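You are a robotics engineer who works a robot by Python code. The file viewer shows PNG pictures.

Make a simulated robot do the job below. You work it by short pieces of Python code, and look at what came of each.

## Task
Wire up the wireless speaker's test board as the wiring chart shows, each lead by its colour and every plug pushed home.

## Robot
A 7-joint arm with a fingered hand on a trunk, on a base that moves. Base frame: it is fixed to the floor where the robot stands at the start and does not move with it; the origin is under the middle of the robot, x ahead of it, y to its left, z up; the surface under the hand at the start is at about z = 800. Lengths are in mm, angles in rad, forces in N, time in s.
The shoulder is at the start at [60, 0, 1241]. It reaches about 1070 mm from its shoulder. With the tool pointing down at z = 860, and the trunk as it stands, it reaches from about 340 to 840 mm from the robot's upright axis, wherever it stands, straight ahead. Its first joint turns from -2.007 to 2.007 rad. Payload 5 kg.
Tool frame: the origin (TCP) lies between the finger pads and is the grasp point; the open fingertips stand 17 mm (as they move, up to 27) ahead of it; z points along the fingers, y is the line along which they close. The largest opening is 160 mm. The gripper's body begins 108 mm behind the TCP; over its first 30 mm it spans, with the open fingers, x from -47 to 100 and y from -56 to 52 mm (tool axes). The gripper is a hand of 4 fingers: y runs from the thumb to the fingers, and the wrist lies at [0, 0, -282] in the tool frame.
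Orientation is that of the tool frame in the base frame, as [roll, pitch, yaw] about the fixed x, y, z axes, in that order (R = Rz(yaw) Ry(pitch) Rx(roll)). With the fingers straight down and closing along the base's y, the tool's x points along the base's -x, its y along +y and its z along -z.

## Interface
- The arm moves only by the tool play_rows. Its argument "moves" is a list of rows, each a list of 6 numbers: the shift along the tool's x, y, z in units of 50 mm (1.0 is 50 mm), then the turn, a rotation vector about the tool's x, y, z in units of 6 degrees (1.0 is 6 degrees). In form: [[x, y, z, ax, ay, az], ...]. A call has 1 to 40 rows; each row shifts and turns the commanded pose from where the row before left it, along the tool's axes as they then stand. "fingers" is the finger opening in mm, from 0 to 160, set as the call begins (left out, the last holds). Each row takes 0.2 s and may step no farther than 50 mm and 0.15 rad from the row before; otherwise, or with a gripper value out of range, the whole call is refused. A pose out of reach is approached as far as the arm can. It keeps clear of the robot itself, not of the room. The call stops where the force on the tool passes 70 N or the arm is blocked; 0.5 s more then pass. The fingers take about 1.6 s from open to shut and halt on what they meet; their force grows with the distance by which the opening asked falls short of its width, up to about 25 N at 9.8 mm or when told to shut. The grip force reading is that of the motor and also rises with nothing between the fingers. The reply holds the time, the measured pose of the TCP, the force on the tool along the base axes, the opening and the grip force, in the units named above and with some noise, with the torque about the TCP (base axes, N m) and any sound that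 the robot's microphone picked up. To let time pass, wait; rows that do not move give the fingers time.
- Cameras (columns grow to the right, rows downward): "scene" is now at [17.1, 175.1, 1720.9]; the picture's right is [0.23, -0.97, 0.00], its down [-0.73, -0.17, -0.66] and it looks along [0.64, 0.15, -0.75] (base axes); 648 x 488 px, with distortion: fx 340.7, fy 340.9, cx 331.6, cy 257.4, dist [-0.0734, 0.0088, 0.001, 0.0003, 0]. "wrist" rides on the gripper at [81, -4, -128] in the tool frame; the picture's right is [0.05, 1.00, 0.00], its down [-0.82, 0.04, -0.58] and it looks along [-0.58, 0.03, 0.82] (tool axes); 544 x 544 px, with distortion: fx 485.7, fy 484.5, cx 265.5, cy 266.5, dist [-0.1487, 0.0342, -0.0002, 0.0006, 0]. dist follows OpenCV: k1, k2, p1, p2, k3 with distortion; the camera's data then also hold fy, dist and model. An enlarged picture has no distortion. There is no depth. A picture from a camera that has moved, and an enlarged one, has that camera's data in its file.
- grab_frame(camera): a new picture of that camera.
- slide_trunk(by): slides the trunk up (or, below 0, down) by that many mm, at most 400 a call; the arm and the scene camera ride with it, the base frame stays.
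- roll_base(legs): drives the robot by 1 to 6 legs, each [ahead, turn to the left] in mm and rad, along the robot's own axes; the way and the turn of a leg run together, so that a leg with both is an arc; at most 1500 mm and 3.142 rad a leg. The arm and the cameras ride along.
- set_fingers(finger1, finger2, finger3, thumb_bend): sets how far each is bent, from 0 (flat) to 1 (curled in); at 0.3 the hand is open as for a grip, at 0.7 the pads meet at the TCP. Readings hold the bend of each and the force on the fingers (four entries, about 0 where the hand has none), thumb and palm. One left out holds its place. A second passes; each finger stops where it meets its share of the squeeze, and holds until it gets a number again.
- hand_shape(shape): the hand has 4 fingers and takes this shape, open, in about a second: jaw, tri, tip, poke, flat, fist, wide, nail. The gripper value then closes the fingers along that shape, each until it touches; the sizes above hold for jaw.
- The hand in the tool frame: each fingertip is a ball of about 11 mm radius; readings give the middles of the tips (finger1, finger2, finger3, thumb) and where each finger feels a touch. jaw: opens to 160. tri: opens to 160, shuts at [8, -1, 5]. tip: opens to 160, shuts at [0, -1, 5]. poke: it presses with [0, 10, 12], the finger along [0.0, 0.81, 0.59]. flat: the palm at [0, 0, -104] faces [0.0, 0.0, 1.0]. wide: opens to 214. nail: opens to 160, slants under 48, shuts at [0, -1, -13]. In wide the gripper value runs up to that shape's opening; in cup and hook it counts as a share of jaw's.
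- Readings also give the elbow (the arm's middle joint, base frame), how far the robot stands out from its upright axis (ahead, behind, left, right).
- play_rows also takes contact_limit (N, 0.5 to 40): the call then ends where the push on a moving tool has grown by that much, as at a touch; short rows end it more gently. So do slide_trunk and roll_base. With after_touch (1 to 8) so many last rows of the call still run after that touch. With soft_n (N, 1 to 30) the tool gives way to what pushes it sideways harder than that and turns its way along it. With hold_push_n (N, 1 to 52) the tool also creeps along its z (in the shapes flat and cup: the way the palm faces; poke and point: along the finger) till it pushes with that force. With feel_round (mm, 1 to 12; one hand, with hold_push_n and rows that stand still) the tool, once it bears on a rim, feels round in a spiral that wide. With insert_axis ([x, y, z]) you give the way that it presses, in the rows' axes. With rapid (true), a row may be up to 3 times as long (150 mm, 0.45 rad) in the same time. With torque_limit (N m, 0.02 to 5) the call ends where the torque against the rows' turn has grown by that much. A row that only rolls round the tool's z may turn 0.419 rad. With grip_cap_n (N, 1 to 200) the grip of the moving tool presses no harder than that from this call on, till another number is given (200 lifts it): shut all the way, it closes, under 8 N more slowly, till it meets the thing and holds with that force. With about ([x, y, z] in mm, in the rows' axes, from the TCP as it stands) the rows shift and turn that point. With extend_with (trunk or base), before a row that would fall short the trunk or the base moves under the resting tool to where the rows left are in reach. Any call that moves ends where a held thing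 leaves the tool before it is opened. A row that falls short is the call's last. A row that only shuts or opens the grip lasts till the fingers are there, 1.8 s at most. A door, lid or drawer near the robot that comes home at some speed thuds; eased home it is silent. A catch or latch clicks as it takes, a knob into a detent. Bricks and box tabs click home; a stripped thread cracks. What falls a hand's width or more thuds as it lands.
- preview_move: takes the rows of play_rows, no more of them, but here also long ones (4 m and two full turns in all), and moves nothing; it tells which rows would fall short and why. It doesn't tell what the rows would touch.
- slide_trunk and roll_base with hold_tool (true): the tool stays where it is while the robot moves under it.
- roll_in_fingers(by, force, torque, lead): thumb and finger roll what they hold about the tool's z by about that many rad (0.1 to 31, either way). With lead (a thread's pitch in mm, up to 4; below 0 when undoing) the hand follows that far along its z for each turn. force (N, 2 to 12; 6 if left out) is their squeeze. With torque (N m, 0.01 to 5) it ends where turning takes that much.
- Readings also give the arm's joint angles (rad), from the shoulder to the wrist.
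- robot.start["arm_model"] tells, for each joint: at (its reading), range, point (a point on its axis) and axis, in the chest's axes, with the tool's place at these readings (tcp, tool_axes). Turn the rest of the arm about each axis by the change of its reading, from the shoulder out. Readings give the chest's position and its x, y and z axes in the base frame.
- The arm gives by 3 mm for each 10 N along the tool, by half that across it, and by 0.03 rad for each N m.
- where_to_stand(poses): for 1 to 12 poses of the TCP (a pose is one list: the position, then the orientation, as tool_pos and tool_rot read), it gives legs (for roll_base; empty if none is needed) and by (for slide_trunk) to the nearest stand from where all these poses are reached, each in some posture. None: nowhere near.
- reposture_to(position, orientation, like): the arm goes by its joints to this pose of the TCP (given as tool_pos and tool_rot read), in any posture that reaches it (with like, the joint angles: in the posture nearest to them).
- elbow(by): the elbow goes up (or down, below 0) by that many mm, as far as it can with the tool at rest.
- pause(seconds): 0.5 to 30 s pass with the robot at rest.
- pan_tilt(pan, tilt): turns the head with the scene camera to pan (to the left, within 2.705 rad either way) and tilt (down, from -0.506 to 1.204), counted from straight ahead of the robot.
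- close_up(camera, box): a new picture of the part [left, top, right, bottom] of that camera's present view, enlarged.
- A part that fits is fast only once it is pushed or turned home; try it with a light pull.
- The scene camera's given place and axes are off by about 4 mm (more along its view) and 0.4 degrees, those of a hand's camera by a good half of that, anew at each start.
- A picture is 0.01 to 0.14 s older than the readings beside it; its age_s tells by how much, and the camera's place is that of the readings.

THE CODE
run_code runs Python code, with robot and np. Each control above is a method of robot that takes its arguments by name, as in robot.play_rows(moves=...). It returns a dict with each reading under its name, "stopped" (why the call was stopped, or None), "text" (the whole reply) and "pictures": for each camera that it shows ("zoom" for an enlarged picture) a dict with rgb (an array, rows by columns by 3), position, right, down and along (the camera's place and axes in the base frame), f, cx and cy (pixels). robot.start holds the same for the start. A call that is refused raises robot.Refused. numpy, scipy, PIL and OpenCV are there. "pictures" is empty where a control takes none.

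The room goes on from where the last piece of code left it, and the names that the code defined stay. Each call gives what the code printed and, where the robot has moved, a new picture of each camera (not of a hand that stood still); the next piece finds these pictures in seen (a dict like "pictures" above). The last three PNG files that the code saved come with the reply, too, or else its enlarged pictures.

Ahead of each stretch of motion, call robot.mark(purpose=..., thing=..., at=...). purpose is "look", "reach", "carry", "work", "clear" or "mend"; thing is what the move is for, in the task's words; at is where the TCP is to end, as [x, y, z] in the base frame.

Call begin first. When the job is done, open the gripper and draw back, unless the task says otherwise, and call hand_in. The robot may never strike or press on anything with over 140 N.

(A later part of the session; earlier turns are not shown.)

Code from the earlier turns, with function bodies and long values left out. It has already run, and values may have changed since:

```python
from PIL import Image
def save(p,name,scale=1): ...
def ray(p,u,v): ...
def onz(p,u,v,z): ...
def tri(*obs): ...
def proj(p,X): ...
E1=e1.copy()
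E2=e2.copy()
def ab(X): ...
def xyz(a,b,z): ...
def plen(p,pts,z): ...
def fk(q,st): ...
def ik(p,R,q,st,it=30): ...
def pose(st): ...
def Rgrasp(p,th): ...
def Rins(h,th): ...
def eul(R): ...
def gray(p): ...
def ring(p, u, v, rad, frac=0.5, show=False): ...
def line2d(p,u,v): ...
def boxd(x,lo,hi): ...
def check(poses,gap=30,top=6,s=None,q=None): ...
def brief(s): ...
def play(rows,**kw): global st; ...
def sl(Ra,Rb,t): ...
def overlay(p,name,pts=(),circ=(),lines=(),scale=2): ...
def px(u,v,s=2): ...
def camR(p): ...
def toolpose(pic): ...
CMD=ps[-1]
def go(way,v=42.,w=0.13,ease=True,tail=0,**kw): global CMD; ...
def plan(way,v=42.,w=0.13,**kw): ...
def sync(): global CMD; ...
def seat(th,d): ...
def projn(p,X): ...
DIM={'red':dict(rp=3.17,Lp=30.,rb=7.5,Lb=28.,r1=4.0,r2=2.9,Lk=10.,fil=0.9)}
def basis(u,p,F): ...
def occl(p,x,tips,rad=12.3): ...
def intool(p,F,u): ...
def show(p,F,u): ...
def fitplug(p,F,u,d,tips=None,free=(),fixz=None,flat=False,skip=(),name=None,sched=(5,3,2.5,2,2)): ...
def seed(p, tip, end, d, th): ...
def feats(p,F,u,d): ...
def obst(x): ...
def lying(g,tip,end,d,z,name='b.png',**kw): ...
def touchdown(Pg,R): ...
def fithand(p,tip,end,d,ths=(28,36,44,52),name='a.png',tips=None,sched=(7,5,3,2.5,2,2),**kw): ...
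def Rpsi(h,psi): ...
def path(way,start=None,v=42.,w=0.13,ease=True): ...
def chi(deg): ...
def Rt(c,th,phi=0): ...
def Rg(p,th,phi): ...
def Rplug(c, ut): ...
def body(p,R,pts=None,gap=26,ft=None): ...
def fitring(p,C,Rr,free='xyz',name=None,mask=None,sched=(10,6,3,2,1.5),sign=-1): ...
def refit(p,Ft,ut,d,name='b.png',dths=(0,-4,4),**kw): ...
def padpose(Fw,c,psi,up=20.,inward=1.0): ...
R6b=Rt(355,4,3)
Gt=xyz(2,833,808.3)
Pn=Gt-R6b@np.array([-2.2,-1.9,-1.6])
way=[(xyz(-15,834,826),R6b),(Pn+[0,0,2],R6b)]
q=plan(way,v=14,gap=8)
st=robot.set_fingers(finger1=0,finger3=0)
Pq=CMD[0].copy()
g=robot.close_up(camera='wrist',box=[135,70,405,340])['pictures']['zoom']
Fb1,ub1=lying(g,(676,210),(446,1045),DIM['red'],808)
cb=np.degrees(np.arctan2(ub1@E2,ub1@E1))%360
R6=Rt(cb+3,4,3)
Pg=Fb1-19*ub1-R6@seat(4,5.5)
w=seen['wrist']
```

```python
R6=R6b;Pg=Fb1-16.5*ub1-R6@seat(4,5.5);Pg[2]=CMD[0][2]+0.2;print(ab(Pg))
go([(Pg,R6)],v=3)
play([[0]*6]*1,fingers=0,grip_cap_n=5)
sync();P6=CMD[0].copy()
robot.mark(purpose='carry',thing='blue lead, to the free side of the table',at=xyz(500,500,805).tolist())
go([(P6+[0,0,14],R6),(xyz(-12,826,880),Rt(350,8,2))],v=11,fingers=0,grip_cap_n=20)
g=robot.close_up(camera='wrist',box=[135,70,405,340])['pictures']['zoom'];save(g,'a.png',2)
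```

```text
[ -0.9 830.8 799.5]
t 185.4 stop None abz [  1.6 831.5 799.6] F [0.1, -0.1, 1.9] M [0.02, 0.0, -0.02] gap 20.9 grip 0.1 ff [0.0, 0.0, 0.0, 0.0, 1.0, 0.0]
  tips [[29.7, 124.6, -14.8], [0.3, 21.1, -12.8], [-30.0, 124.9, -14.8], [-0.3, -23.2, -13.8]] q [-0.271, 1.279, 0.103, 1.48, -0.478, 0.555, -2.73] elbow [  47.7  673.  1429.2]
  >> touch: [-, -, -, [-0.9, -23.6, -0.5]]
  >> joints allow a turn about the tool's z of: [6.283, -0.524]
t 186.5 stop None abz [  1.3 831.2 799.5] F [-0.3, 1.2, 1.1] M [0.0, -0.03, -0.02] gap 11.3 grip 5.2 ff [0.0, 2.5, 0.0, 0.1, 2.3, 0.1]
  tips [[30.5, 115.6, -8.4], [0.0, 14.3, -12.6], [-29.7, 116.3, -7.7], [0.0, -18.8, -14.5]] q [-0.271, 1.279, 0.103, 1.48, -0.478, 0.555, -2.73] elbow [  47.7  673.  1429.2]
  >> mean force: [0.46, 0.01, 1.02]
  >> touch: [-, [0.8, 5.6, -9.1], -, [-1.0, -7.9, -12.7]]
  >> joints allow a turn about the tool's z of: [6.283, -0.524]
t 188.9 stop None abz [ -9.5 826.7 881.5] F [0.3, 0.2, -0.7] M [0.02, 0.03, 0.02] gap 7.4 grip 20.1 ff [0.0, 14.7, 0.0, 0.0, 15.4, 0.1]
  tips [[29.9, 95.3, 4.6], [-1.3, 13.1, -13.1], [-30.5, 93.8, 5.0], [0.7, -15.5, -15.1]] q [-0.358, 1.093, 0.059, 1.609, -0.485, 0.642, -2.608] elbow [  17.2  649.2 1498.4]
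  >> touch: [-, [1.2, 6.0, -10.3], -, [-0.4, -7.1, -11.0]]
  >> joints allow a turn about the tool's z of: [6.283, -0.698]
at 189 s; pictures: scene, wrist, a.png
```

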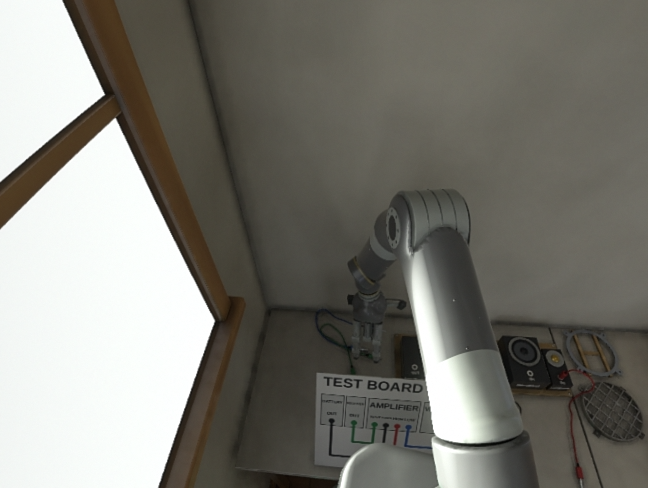

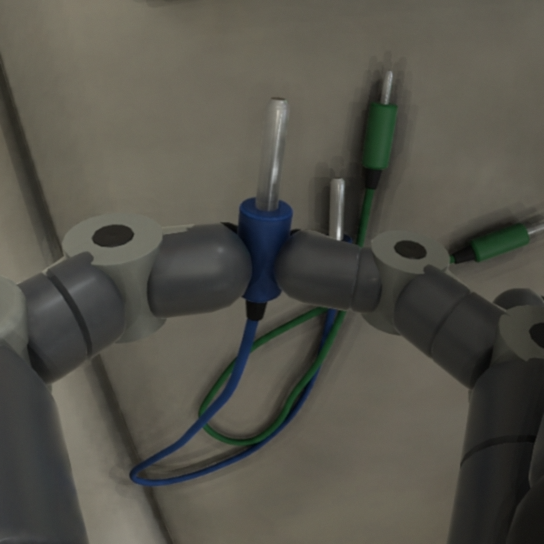

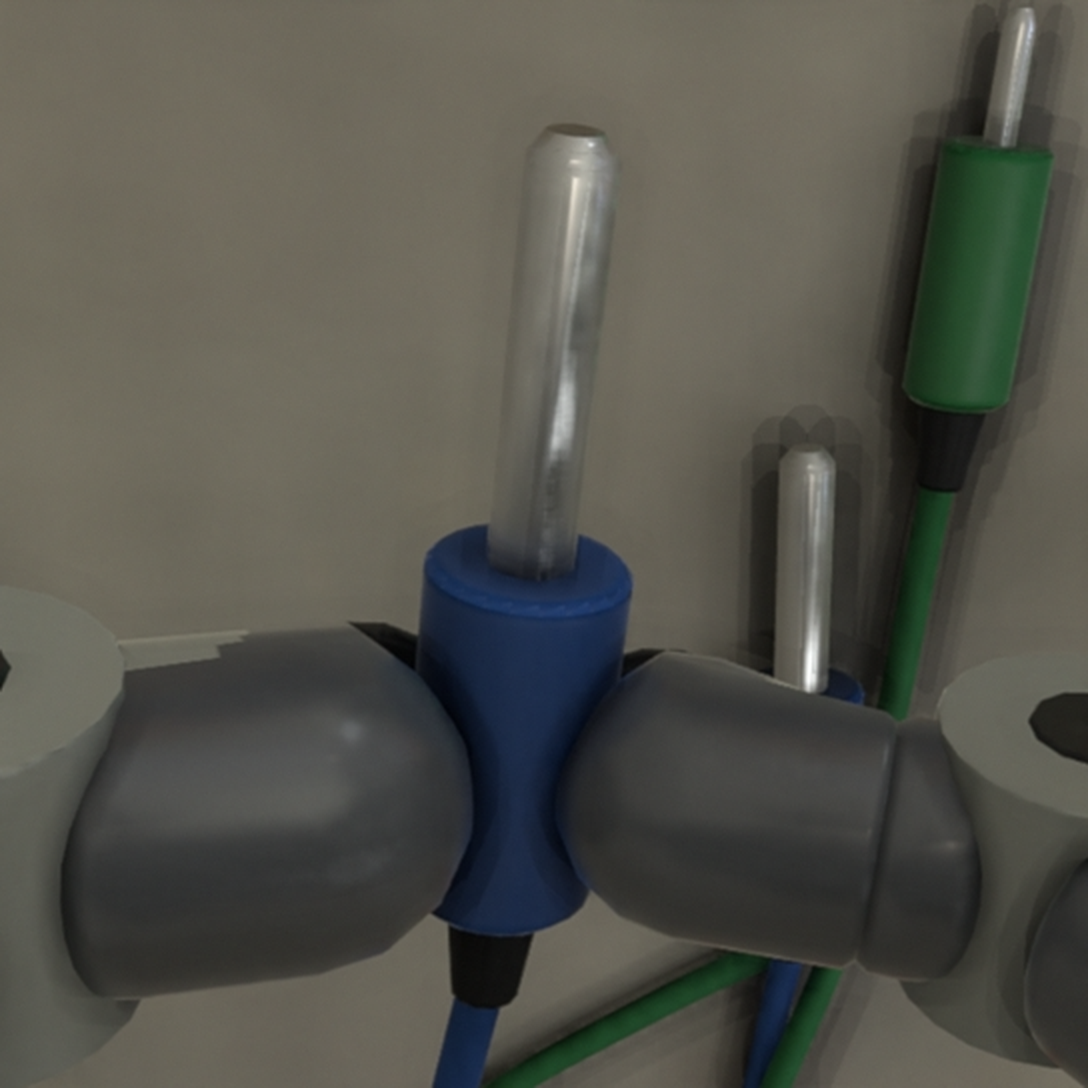

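```python
sync()
R7=Rt(300,22)
way=[(xyz(-50,800,1020),Rt(330,16)),(xyz(-90,785,1215),R7)]
plan(way,v=28,gap=8);go(way,v=28)
g=robot.close_up(camera='wrist',box=[135,70,405,340])['pictures']['zoom'];save(g,'a.png',1)
gs=robot.close_up(camera='scene',box=[280,290,400,390])['pictures']['zoom'];save(gs,'c.png',2)
```

```text
14 rows; ikerr 0.0 q [-0.62, 0.66, -0.13, 1.43, -0.51, 1.72, -2.26] elbow [ -20.5  536.6 1636.5]
   [((2.6, 13), ('fore', 'back')), ((21.8, 13), ('box', 'back')), ((37.3, 0), ('thk', 'back')), ((43.1, 13), ('hand', 'back')), ((47.1, 0), ('palm', 'back')), ((47.7, 0), ('thb', 'back'))]
t 192.2 stop None abz [ -88.9  787.6 1215.9] F [0.1, 1.0, -0.4] M [-0.02, 0.04, 0.02] gap 7.6 grip 19.7 ff [0.1, 14.4, 0.0, 0.0, 15.2, 0.1]
  tips [[29.9, 95.3, 4.6], [-1.3, 13.1, -13.1], [-30.5, 93.8, 5.0], [0.7, -15.5, -15.1]] q [-0.607, 0.66, -0.113, 1.429, -0.515, 1.721, -2.26] elbow [ -13.   536.4 1635.5]
  >> touch: [-, [0.6, 4.7, -10.0], -, [-1.1, -6.5, -10.5]]
  >> joints allow a turn about the tool's z of: [6.283, -0.873]
at 193 s; pictures: scene, wrist, a.png, c.png
```

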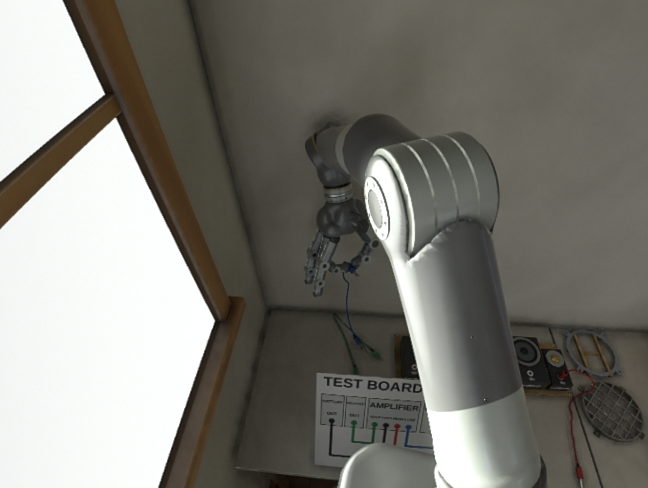

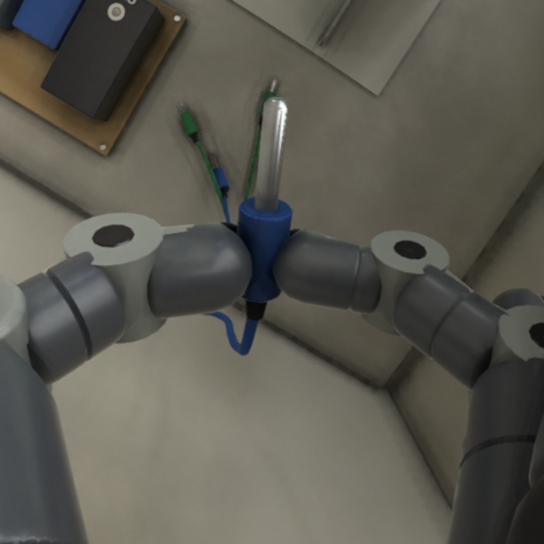

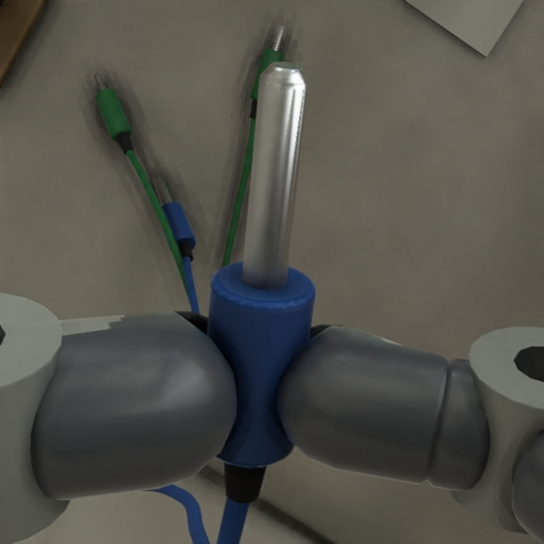

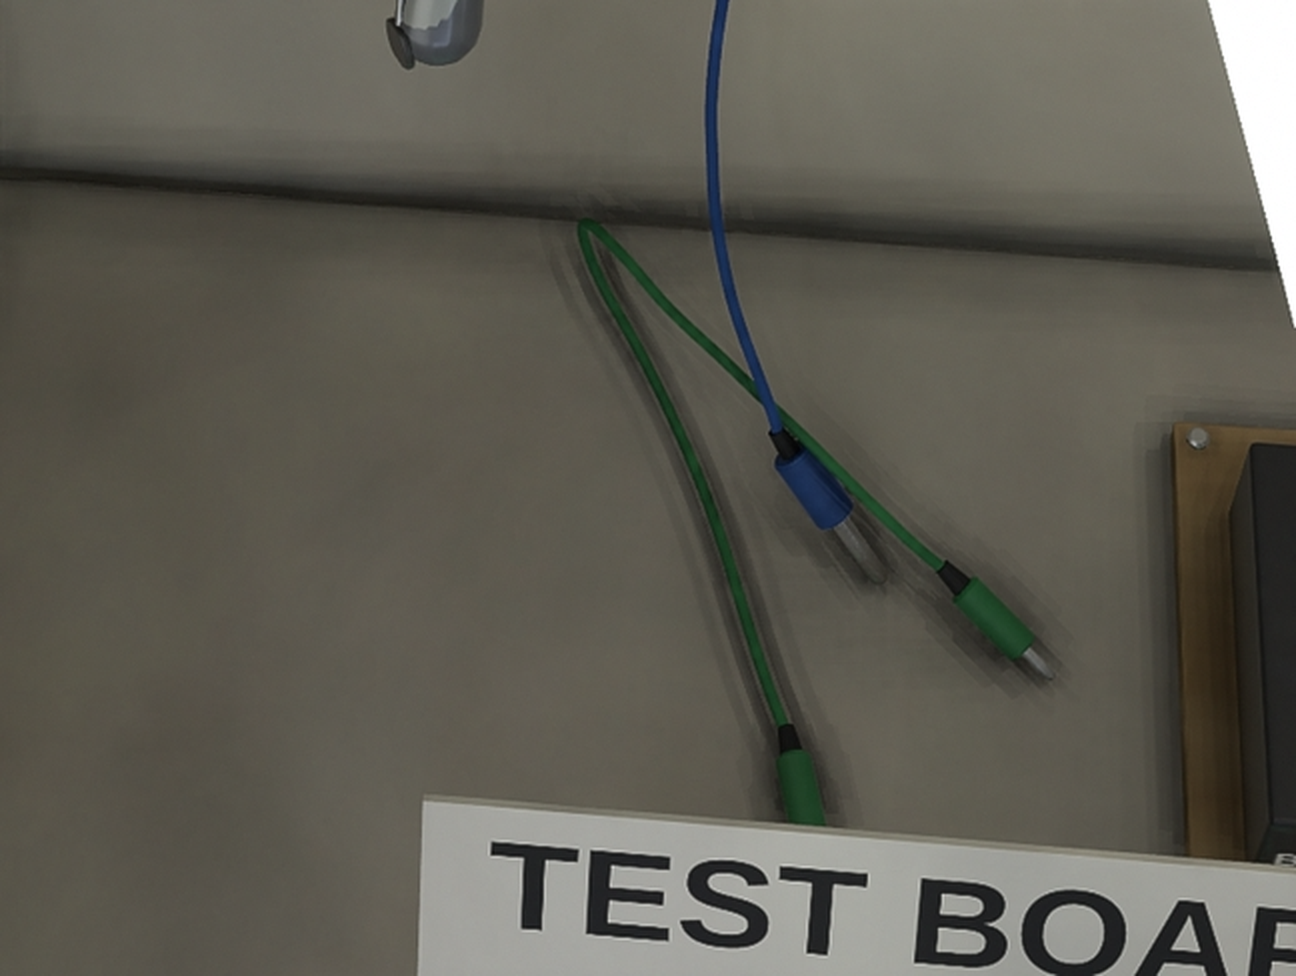

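```python
sync()
Rc1=Rt(250,22);off=-chi(250)*32
wayA=[(xyz(-60,755,1350),Rt(292,22)),(xyz(120,735,1385),Rt(275,22)),(xyz(335,690,1385),Rt(260,22)),(xyz(395,560,1350),Rc1),(xyz(412,458,1318)-off,Rc1)]
rows,psA=path(wayA,start=CMD,v=26,ease=2);q=check(psA,gap=8)
print(robot.preview_move(moves=rows)['text'])
print([ab(p_+R_@[-34,0,-10]).tolist() for p_,R_ in psA[::3]])
```

```text
35 rows; ikerr 0.0 q [0.15, 0.03, -0.69, 2.07, -0.7, 1.63, -2.62] elbow [ 135.5  329.6 1740.9]
   [((1.7, 0), ('fore', 'back')), ((21.0, 0), ('box', 'back')), ((42.3, 0), ('hand', 'back')), ((50.7, 0), ('palm', 'back')), ((84.8, 0), ('thb', 'back')), ((90.9, 0), ('thk', 'back'))]
every row is in reach
fingertips at the last pose, as now bent (base frame): [[522.0, -10.0, 1324.0], [575.0, -82.0, 1329.0], [577.0, 2.0, 1302.0], [582.0, -110.0, 1331.0]]
[[-106.38162714658343, 816.2093323408637, 1219.3091020797358], [-100.26767957494889, 804.9854445183619, 1285.8906321020431], [-66.96009533102324, 785.1008859975462, 1350.6884158943785], [9.845110286308397, 777.3272577305131, 1371.9650447346971], [89.47911824118559, 773.2517785876661, 1380.7364821228311], [168.85198733161394, 764.0267395812201, 1381.5352143695268], [247.79178101449764, 755.0156607489769, 1381.5352143695268], [324.2603295950676, 733.9953470917116, 1381.5352143695268], [378.2271039833064, 679.109990755026, 1372.1354300180315], [403.1845349845516, 608.3645920862685, 1350.7888990315705], [415.7251912055529, 535.3750143314686, 1331.9826120974417], [414.08631244483166, 469.29788933676093, 1316.4367822611246]]
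at 193 s; pictures: scene, wrist
```

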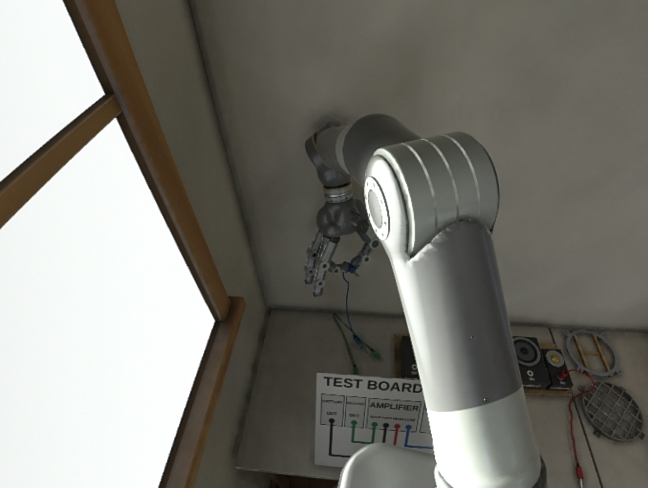

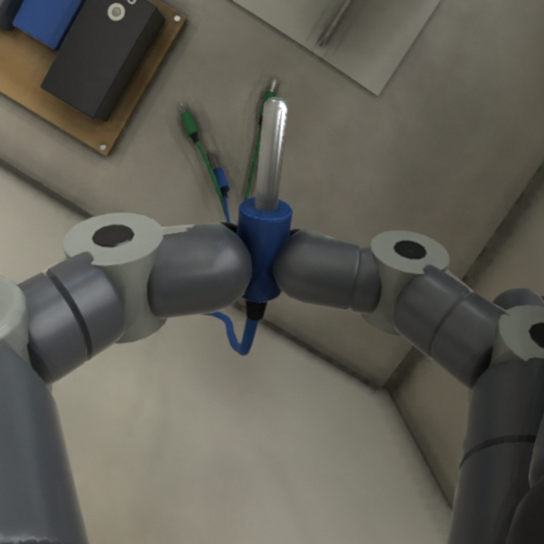

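```python
wayA=[(xyz(-84,765,1262),Rt(298,21)),(xyz(-55,750,1352),Rt(292,22))]+wayA[1:]
plan(wayA,v=26,gap=8)
go(wayA,v=26,ease=2,tail=3)
gs=robot.close_up(camera='scene',box=[440,340,630,488])['pictures']['zoom'];save(gs,'c.png',2)
```

```text
34 rows; ikerr 0.0 q [0.15, 0.03, -0.69, 2.07, -0.7, 1.63, -2.62] elbow [ 135.5  329.6 1740.9]
   [((8.0, 0), ('fore', 'back')), ((26.6, 0), ('box', 'back')), ((48.2, 0), ('hand', 'back')), ((56.2, 0), ('palm', 'back')), ((90.3, 0), ('thb', 'back')), ((96.2, 0), ('thk', 'back'))]
t 200.3 stop None abz [ 396.9  422.9 1319. ] F [-1.2, -0.3, -1.2] M [0.0, 0.01, -0.02] gap 7.3 grip 19.6 ff [0.0, 15.4, 0.0, 0.0, 16.7, 0.1]
  tips [[29.9, 95.3, 4.6], [-1.3, 13.1, -13.1], [-30.5, 93.8, 5.0], [0.7, -15.5, -15.1]] q [0.162, 0.009, -0.677, 2.086, -0.705, 1.63, -2.604] elbow [ 135.3  320.1 1742. ]
  >> mean force: [0.38, -0.1, -0.29]
  >> touch: [-, [0.9, 4.8, -9.2], -, [-0.1, -6.9, -11.5]]
  >> joints allow a turn about the tool's z of: [5.585, -0.349]
at 201 s; pictures: scene, wrist, c.png
```

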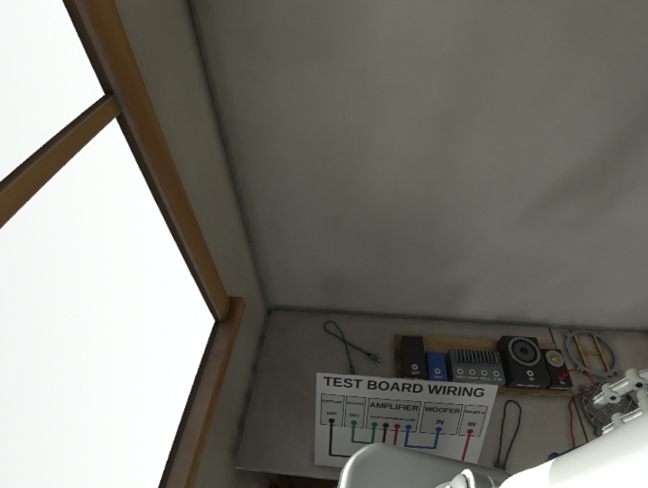

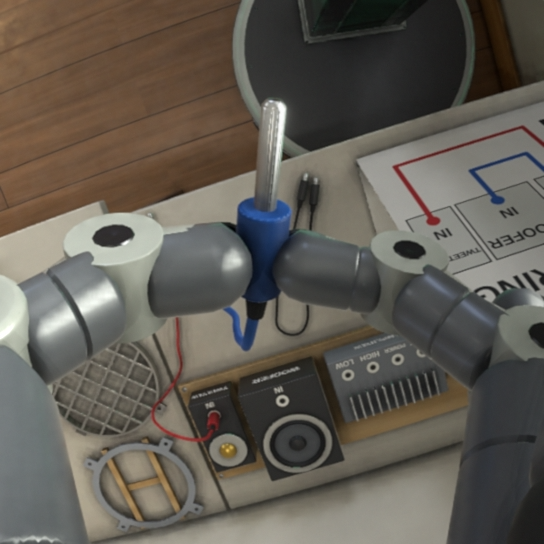

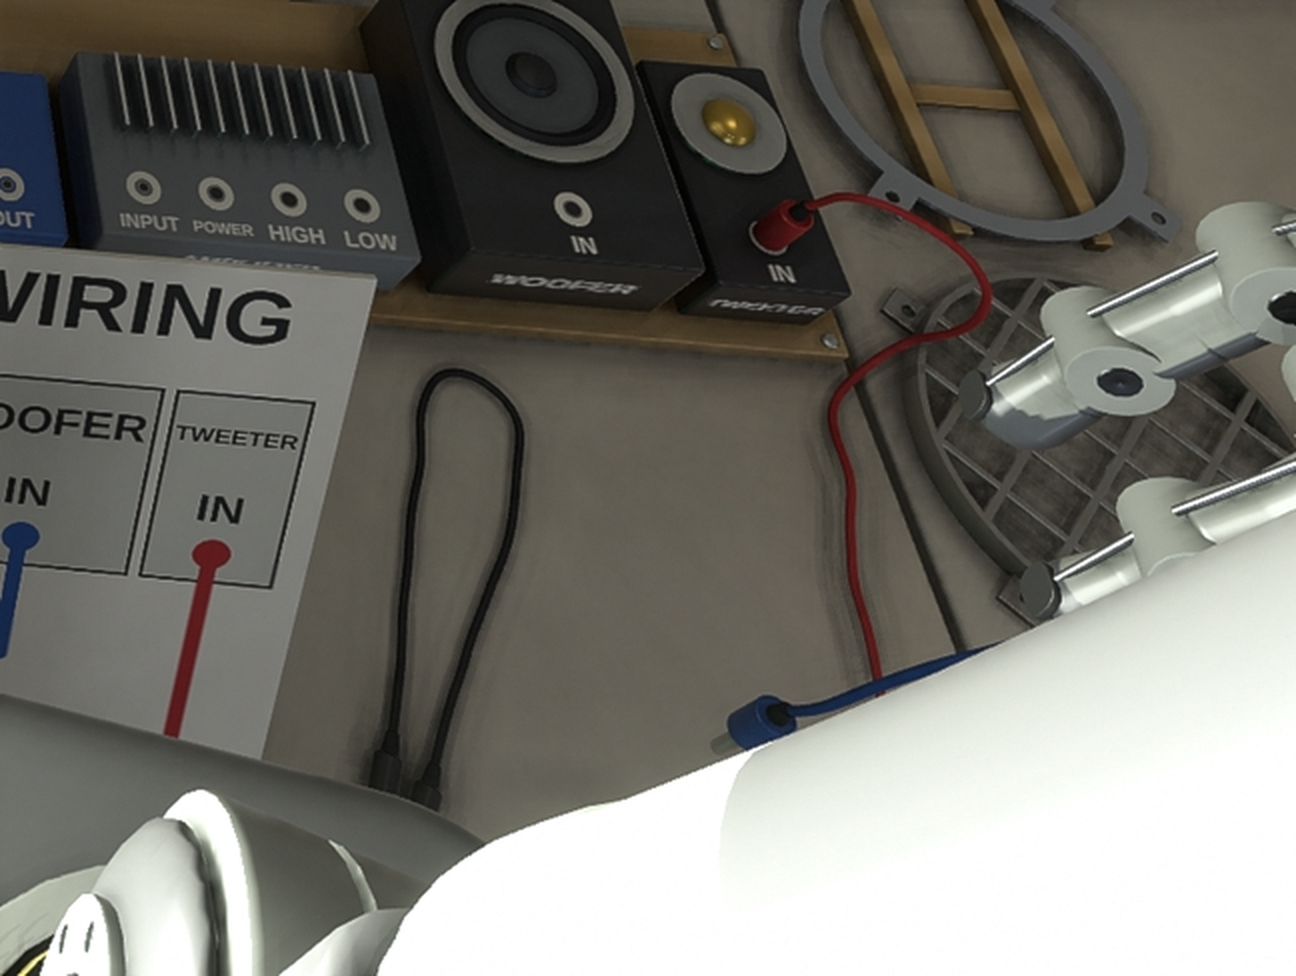

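```python
for z in (820,835,850):print('tip',ab(onz(gs,*px(714,748),z)),'boot',ab(onz(gs,*px(790,712),z+69)))
gs2=robot.close_up(camera='scene',box=[440,340,630,488])['pictures']['zoom']
gs3=robot.close_up(camera='scene',box=[400,335,540,400])['pictures']['zoom'];save(gs3,'a.png',2)
gw=robot.close_up(camera='wrist',box=[260,320,440,440])['pictures']['zoom'];save(gw,'b.png',2)
gk=robot.close_up(camera='wrist',box=[265,160,355,250])['pictures']['zoom'];save(gk,'c.png',1.5)
print('black strands',[ab(onz(gs,*px(*p_),802)).tolist() for p_ in ((392,735),(400,600),(420,420),(452,370),(519,430),(505,560),(437,765))])
print('red',[ab(onz(gs,*px(*p_),802)).tolist() for p_ in ((835,410),(852,520),(878,680))])
```

```text
tip [489.3 502.  820. ] boot [486.7 503.1 889. ]
tip [480.9 498.7 835. ] boot [477.7 499.5 904. ]
tip [472.5 495.4 850. ] boot [468.7 496.  919. ]
black strands [[356.3737365309949, 497.5587999520411, 802.0], [373.3936226809982, 554.2237064700577, 802.0], [402.9841989957023, 637.7966301144443, 802.0], [425.11663984588046, 663.9957337455271, 802.0], [450.6444043779879, 637.5651846087944, 802.0], [427.3332590429023, 576.4995424074226, 802.0], [373.63030340386473, 487.5320329138889, 802.0]]
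red [[610.2383452785831, 662.1197448859322, 802.0], [598.6851776667628, 610.2824927609337, 802.0], [583.797494491243, 540.9285131496066, 802.0]]
at 206 s; pictures: a.png, b.png, c.png
```

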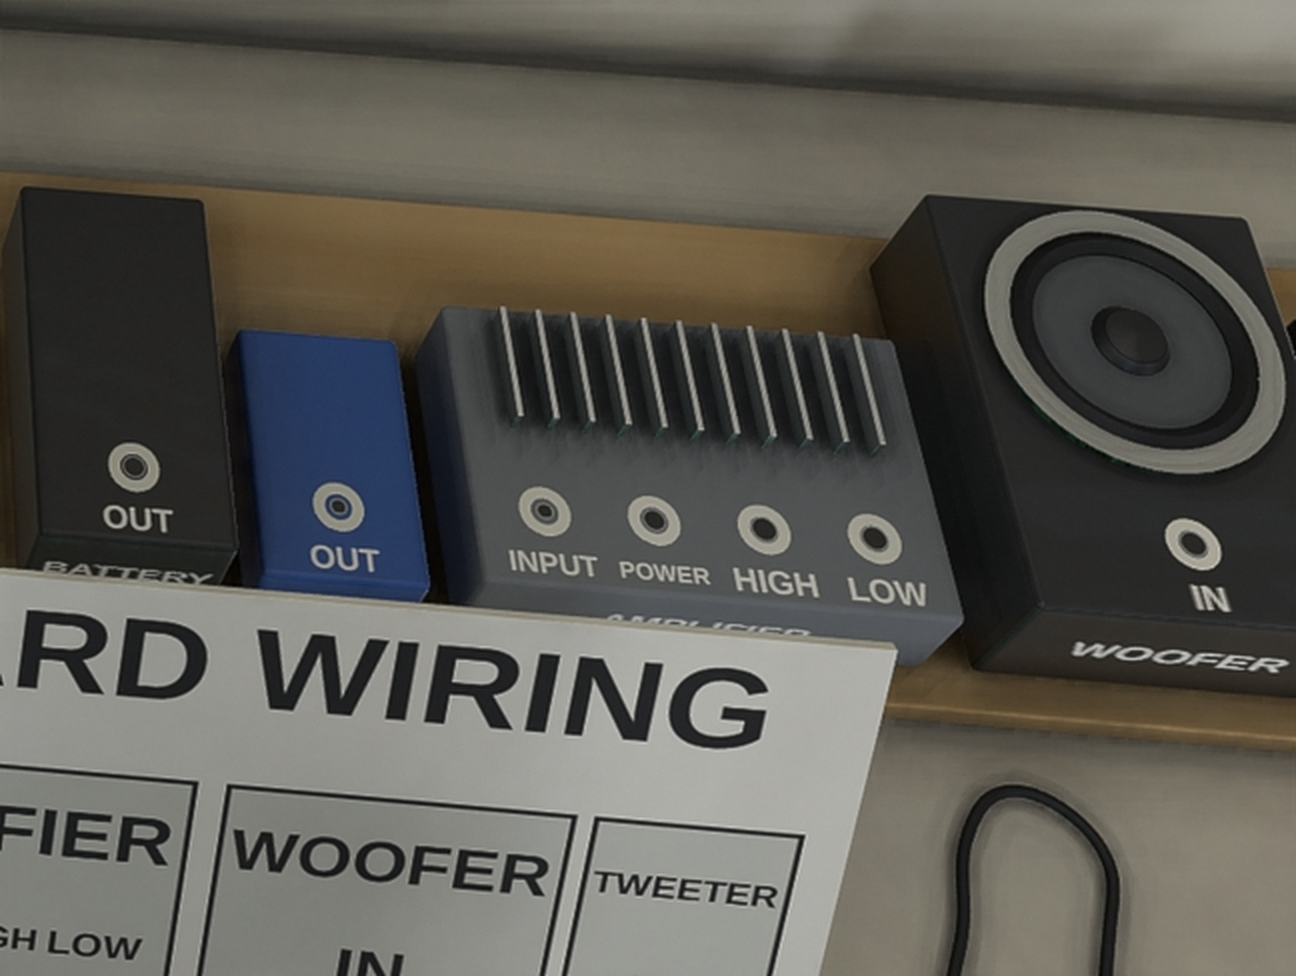

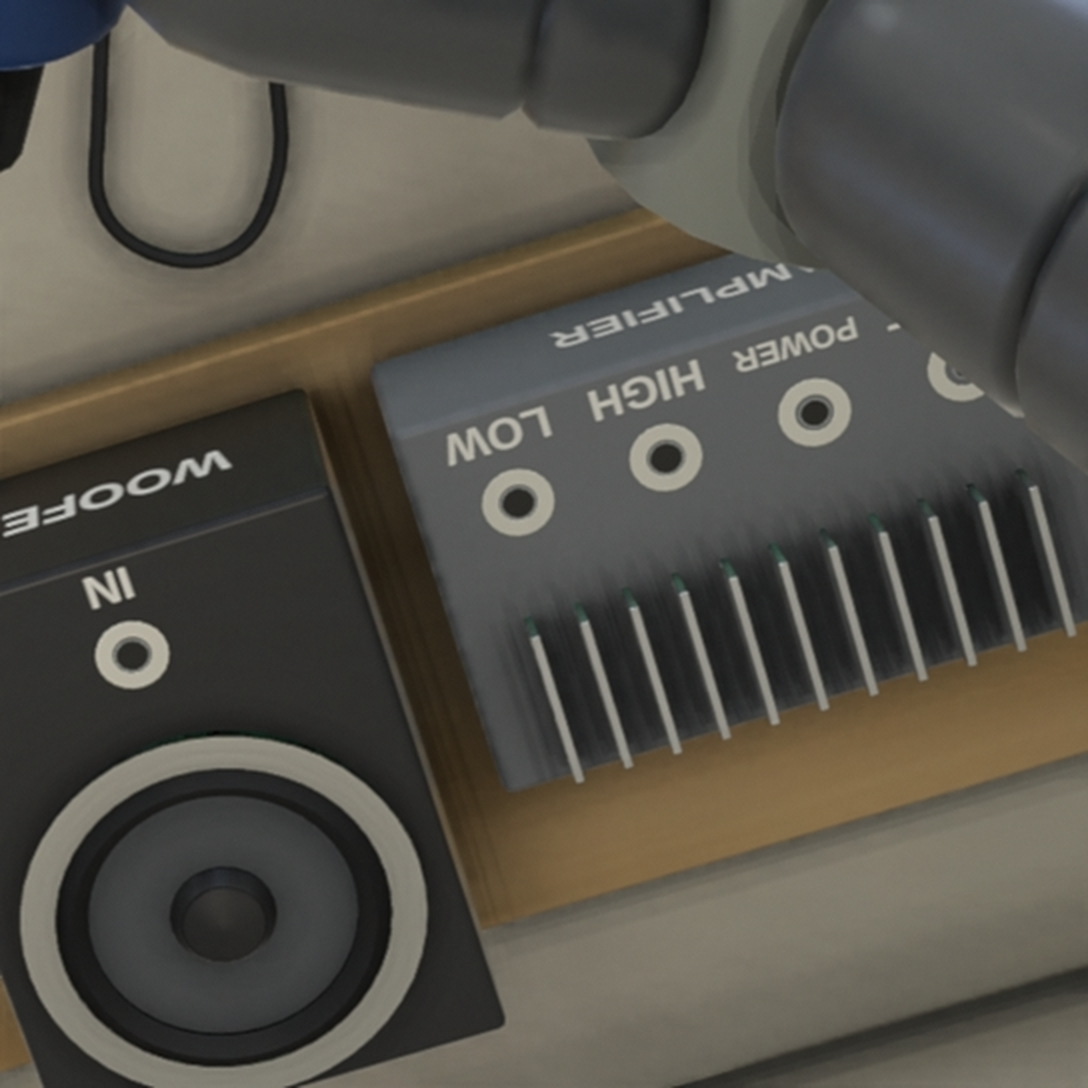

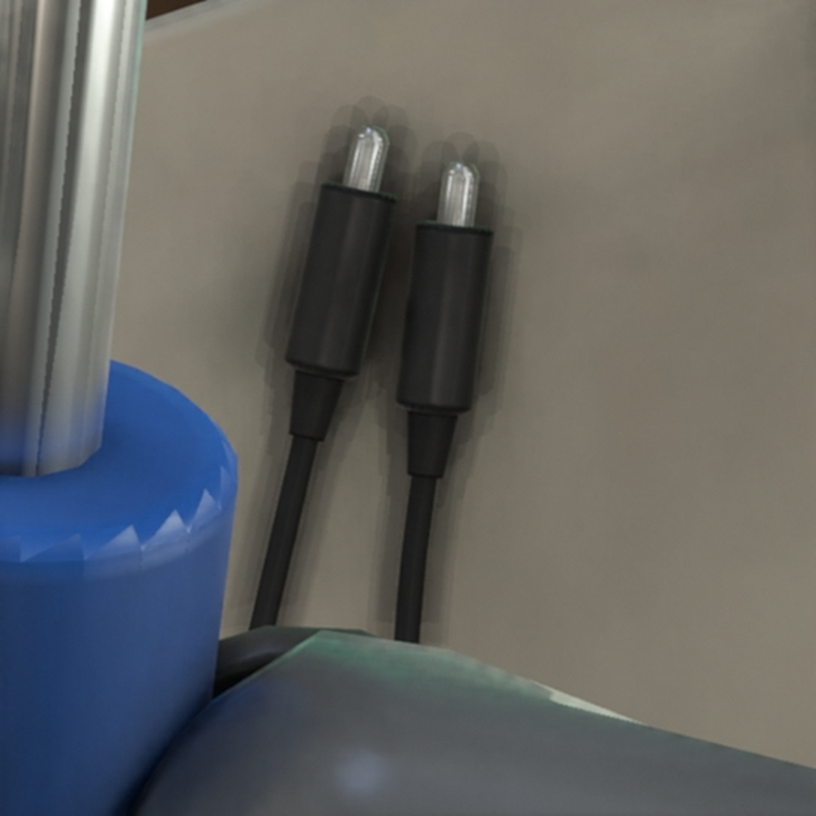

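```python
obsS={}
for n,(us,uw) in dict(WOOFER=((1193,544),(132,654)),LOW=((874,538),(518,502)),HIGH=((763,529),(666,457)),POWER=((654,520),(814,412))).items():
    X,res=tri((gs3,*px(*us)),(gw,*px(*uw)));print(n,ab(X),res, 'wrist only',ab(onz(gw,*px(*uw),869 if n=='WOOFER' else 852)))
for n,us in dict(BATTERY=(133,466),RECEIVER=(338,506),INPUT=(544,511),POWER=(654,520),HIGH=(763,529),LOW=(874,538),WOOFER=(1193,544)).items():
    o,dv=ray(gs3,*px(*us));t=(724-ab(o)[1])/(dv@E2);print(n,ab(o+t*dv))
ims=[]
for k in range(6):
    r=robot.close_up(camera='scene',box=[490,410,610,488]);ims.append(np.asarray(r['pictures']['zoom']['rgb']).astype(np.uint8));print(r.get('time'),r['pictures']['zoom'].get('age_s'))
Image.fromarray(np.vstack([np.hstack(ims[:2]),np.hstack(ims[2:4]),np.hstack(ims[4:])])).save('a.png')
```

```text
WOOFER [458.9 712.8 893.1] [0.3, 0.3] wrist only [461.7 725.8 869. ]
LOW [365.7 713.7 875. ] [0.1, 0.1] wrist only [364.7 725.9 852. ]
HIGH [330.5 713.9 874. ] [0.0, 0.0] wrist only [328.2 725.7 852. ]
POWER [295.5 713.8 873.7] [0.0, 0.0] wrist only [292.  725.5 852. ]
BATTERY [129.1 724.  856.8]
RECEIVER [201.8 724.  839.8]
INPUT [268.  724.  850.5]
POWER [304.3 724.  851.2]
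HIGH [340.  724.  851.8]
LOW [376.2 724.  852.6]
WOOFER [472.4 724.  869.8]
None 0.046
None 0.047
None 0.047
None 0.047
None 0.047
None 0.047
at 210 s; pictures: a.png
```

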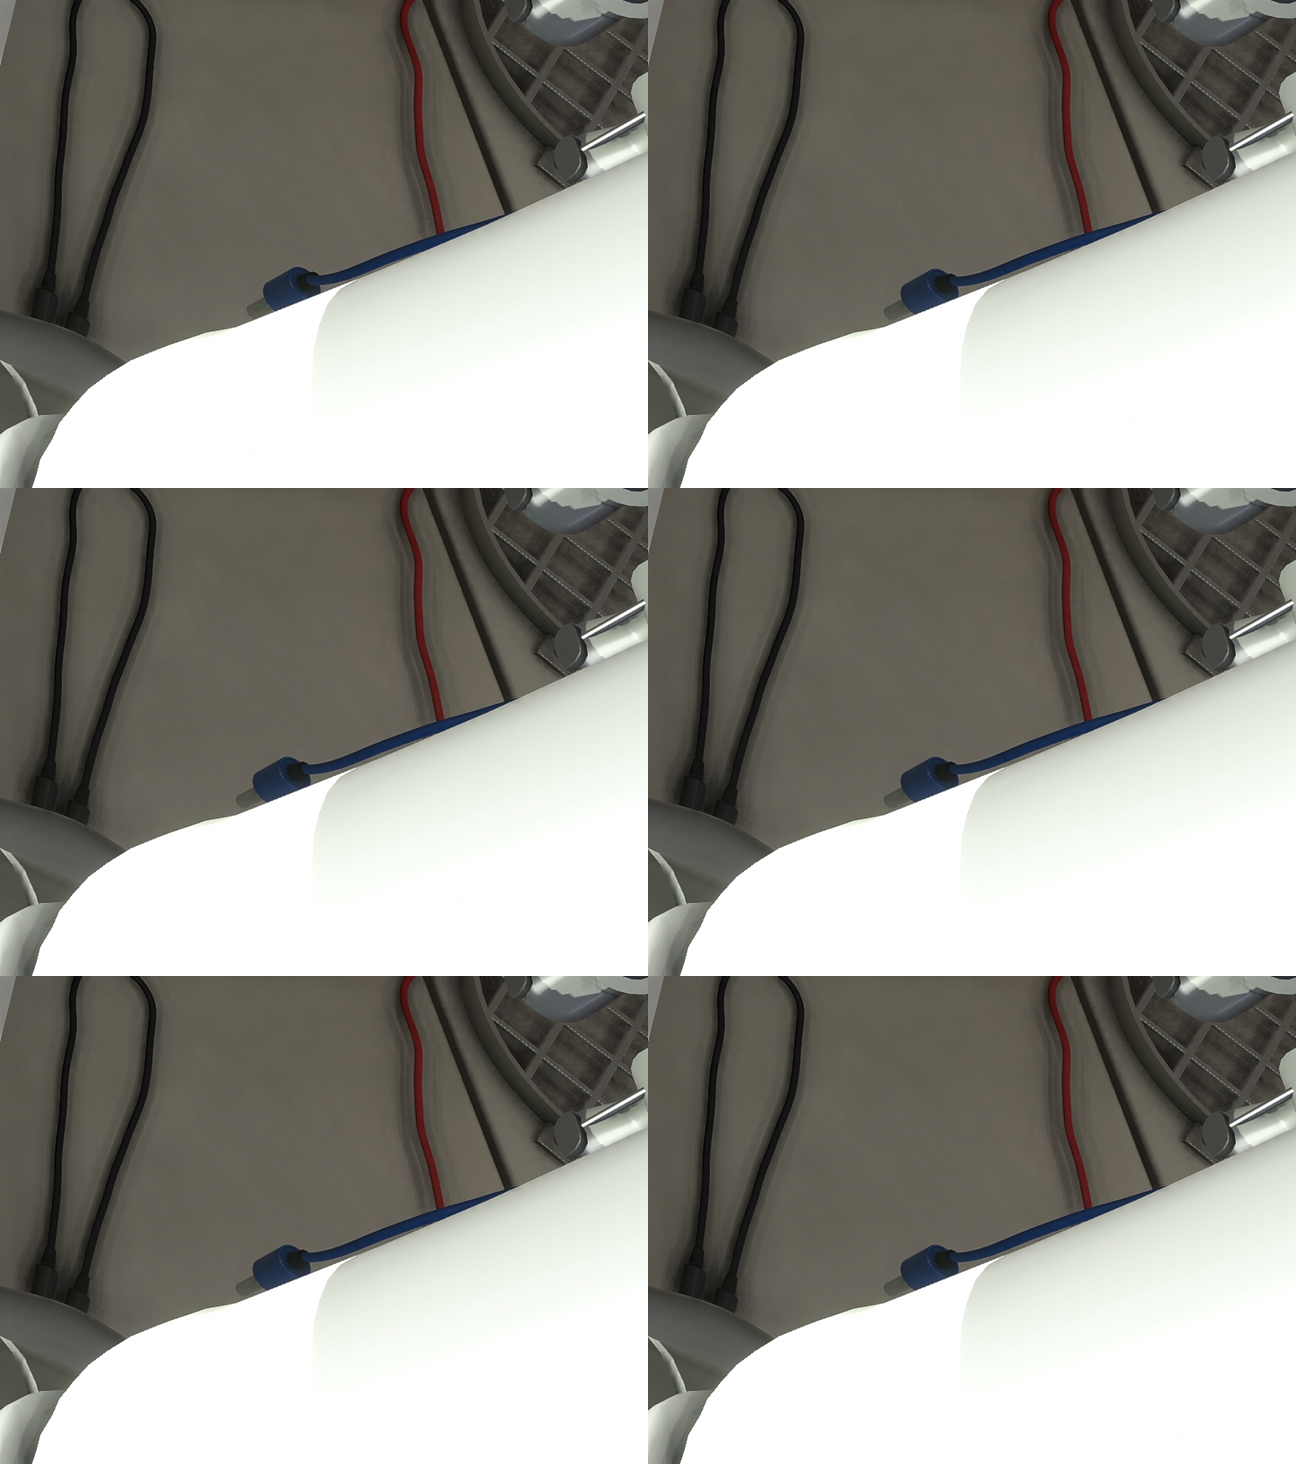

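```python
gh=robot.close_up(camera='scene',box=[520,435,560,465])['pictures']['zoom'];save(gh,'a.png',2)
print(gh['f'],ab(gh['position']))
wv=robot.close_up(camera='wrist',box=[120,160,300,370])['pictures']['zoom'];save(wv,'b.png',2)
```

```text
4550.3 [ -79.7  277.8 1834.8]
at 210 s; pictures: a.png, b.png
```

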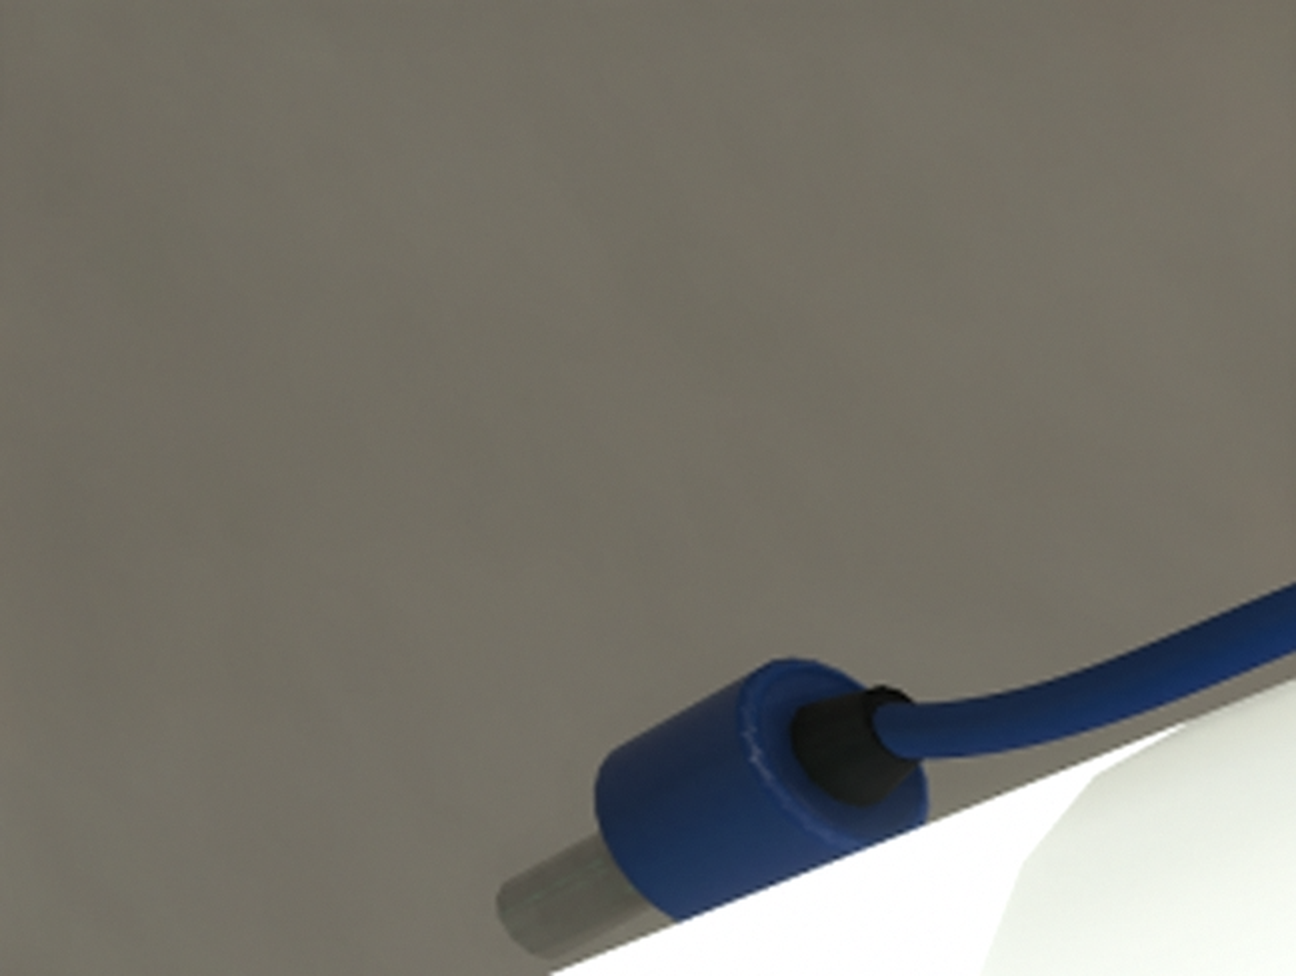

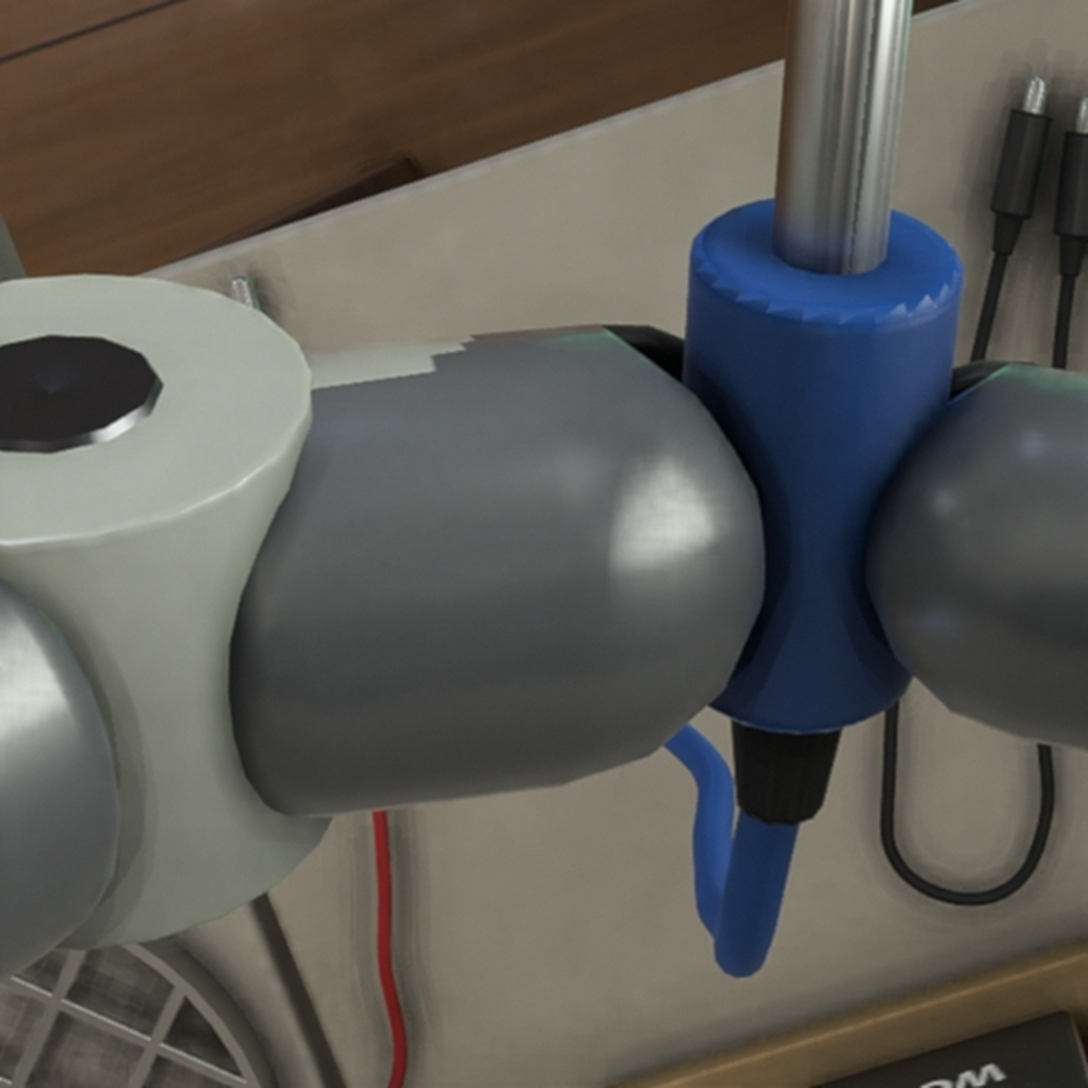

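```python
for z in (850,880,910,940):
    t=onz(gh,*px(535,920),z);o,dv=ray(gh,*px(890,722))
    L=69.5;bq=(o-t)@dv;disc=bq**2-((o-t)@(o-t)-L*L);e=o+(-bq-np.sqrt(max(disc,0)))*dv;u=(t-e)/np.linalg.norm(t-e)
    F,u,_,er=fitplug(gh,t-30.6*u,u,DIM['red'],sched=(8,5,3,2,2),name='b.png');print(z,er,'tip',ab(F+30.6*u),'end',ab(F-39*u))
```

```text
850 (0.382, 116) tip [424.7 475.3 864.2] end [424.9 479.  933.7]
880 (0.386, 117) tip [424.2 475.2 865.1] end [424.4 478.8 934.6]
910 (0.387, 116) tip [424.  475.  865.6] end [424.1 478.7 935.1]
940 (0.387, 116) tip [424.1 475.1 865.3] end [424.3 478.7 934.9]
at 210 s; pictures: b.png
```

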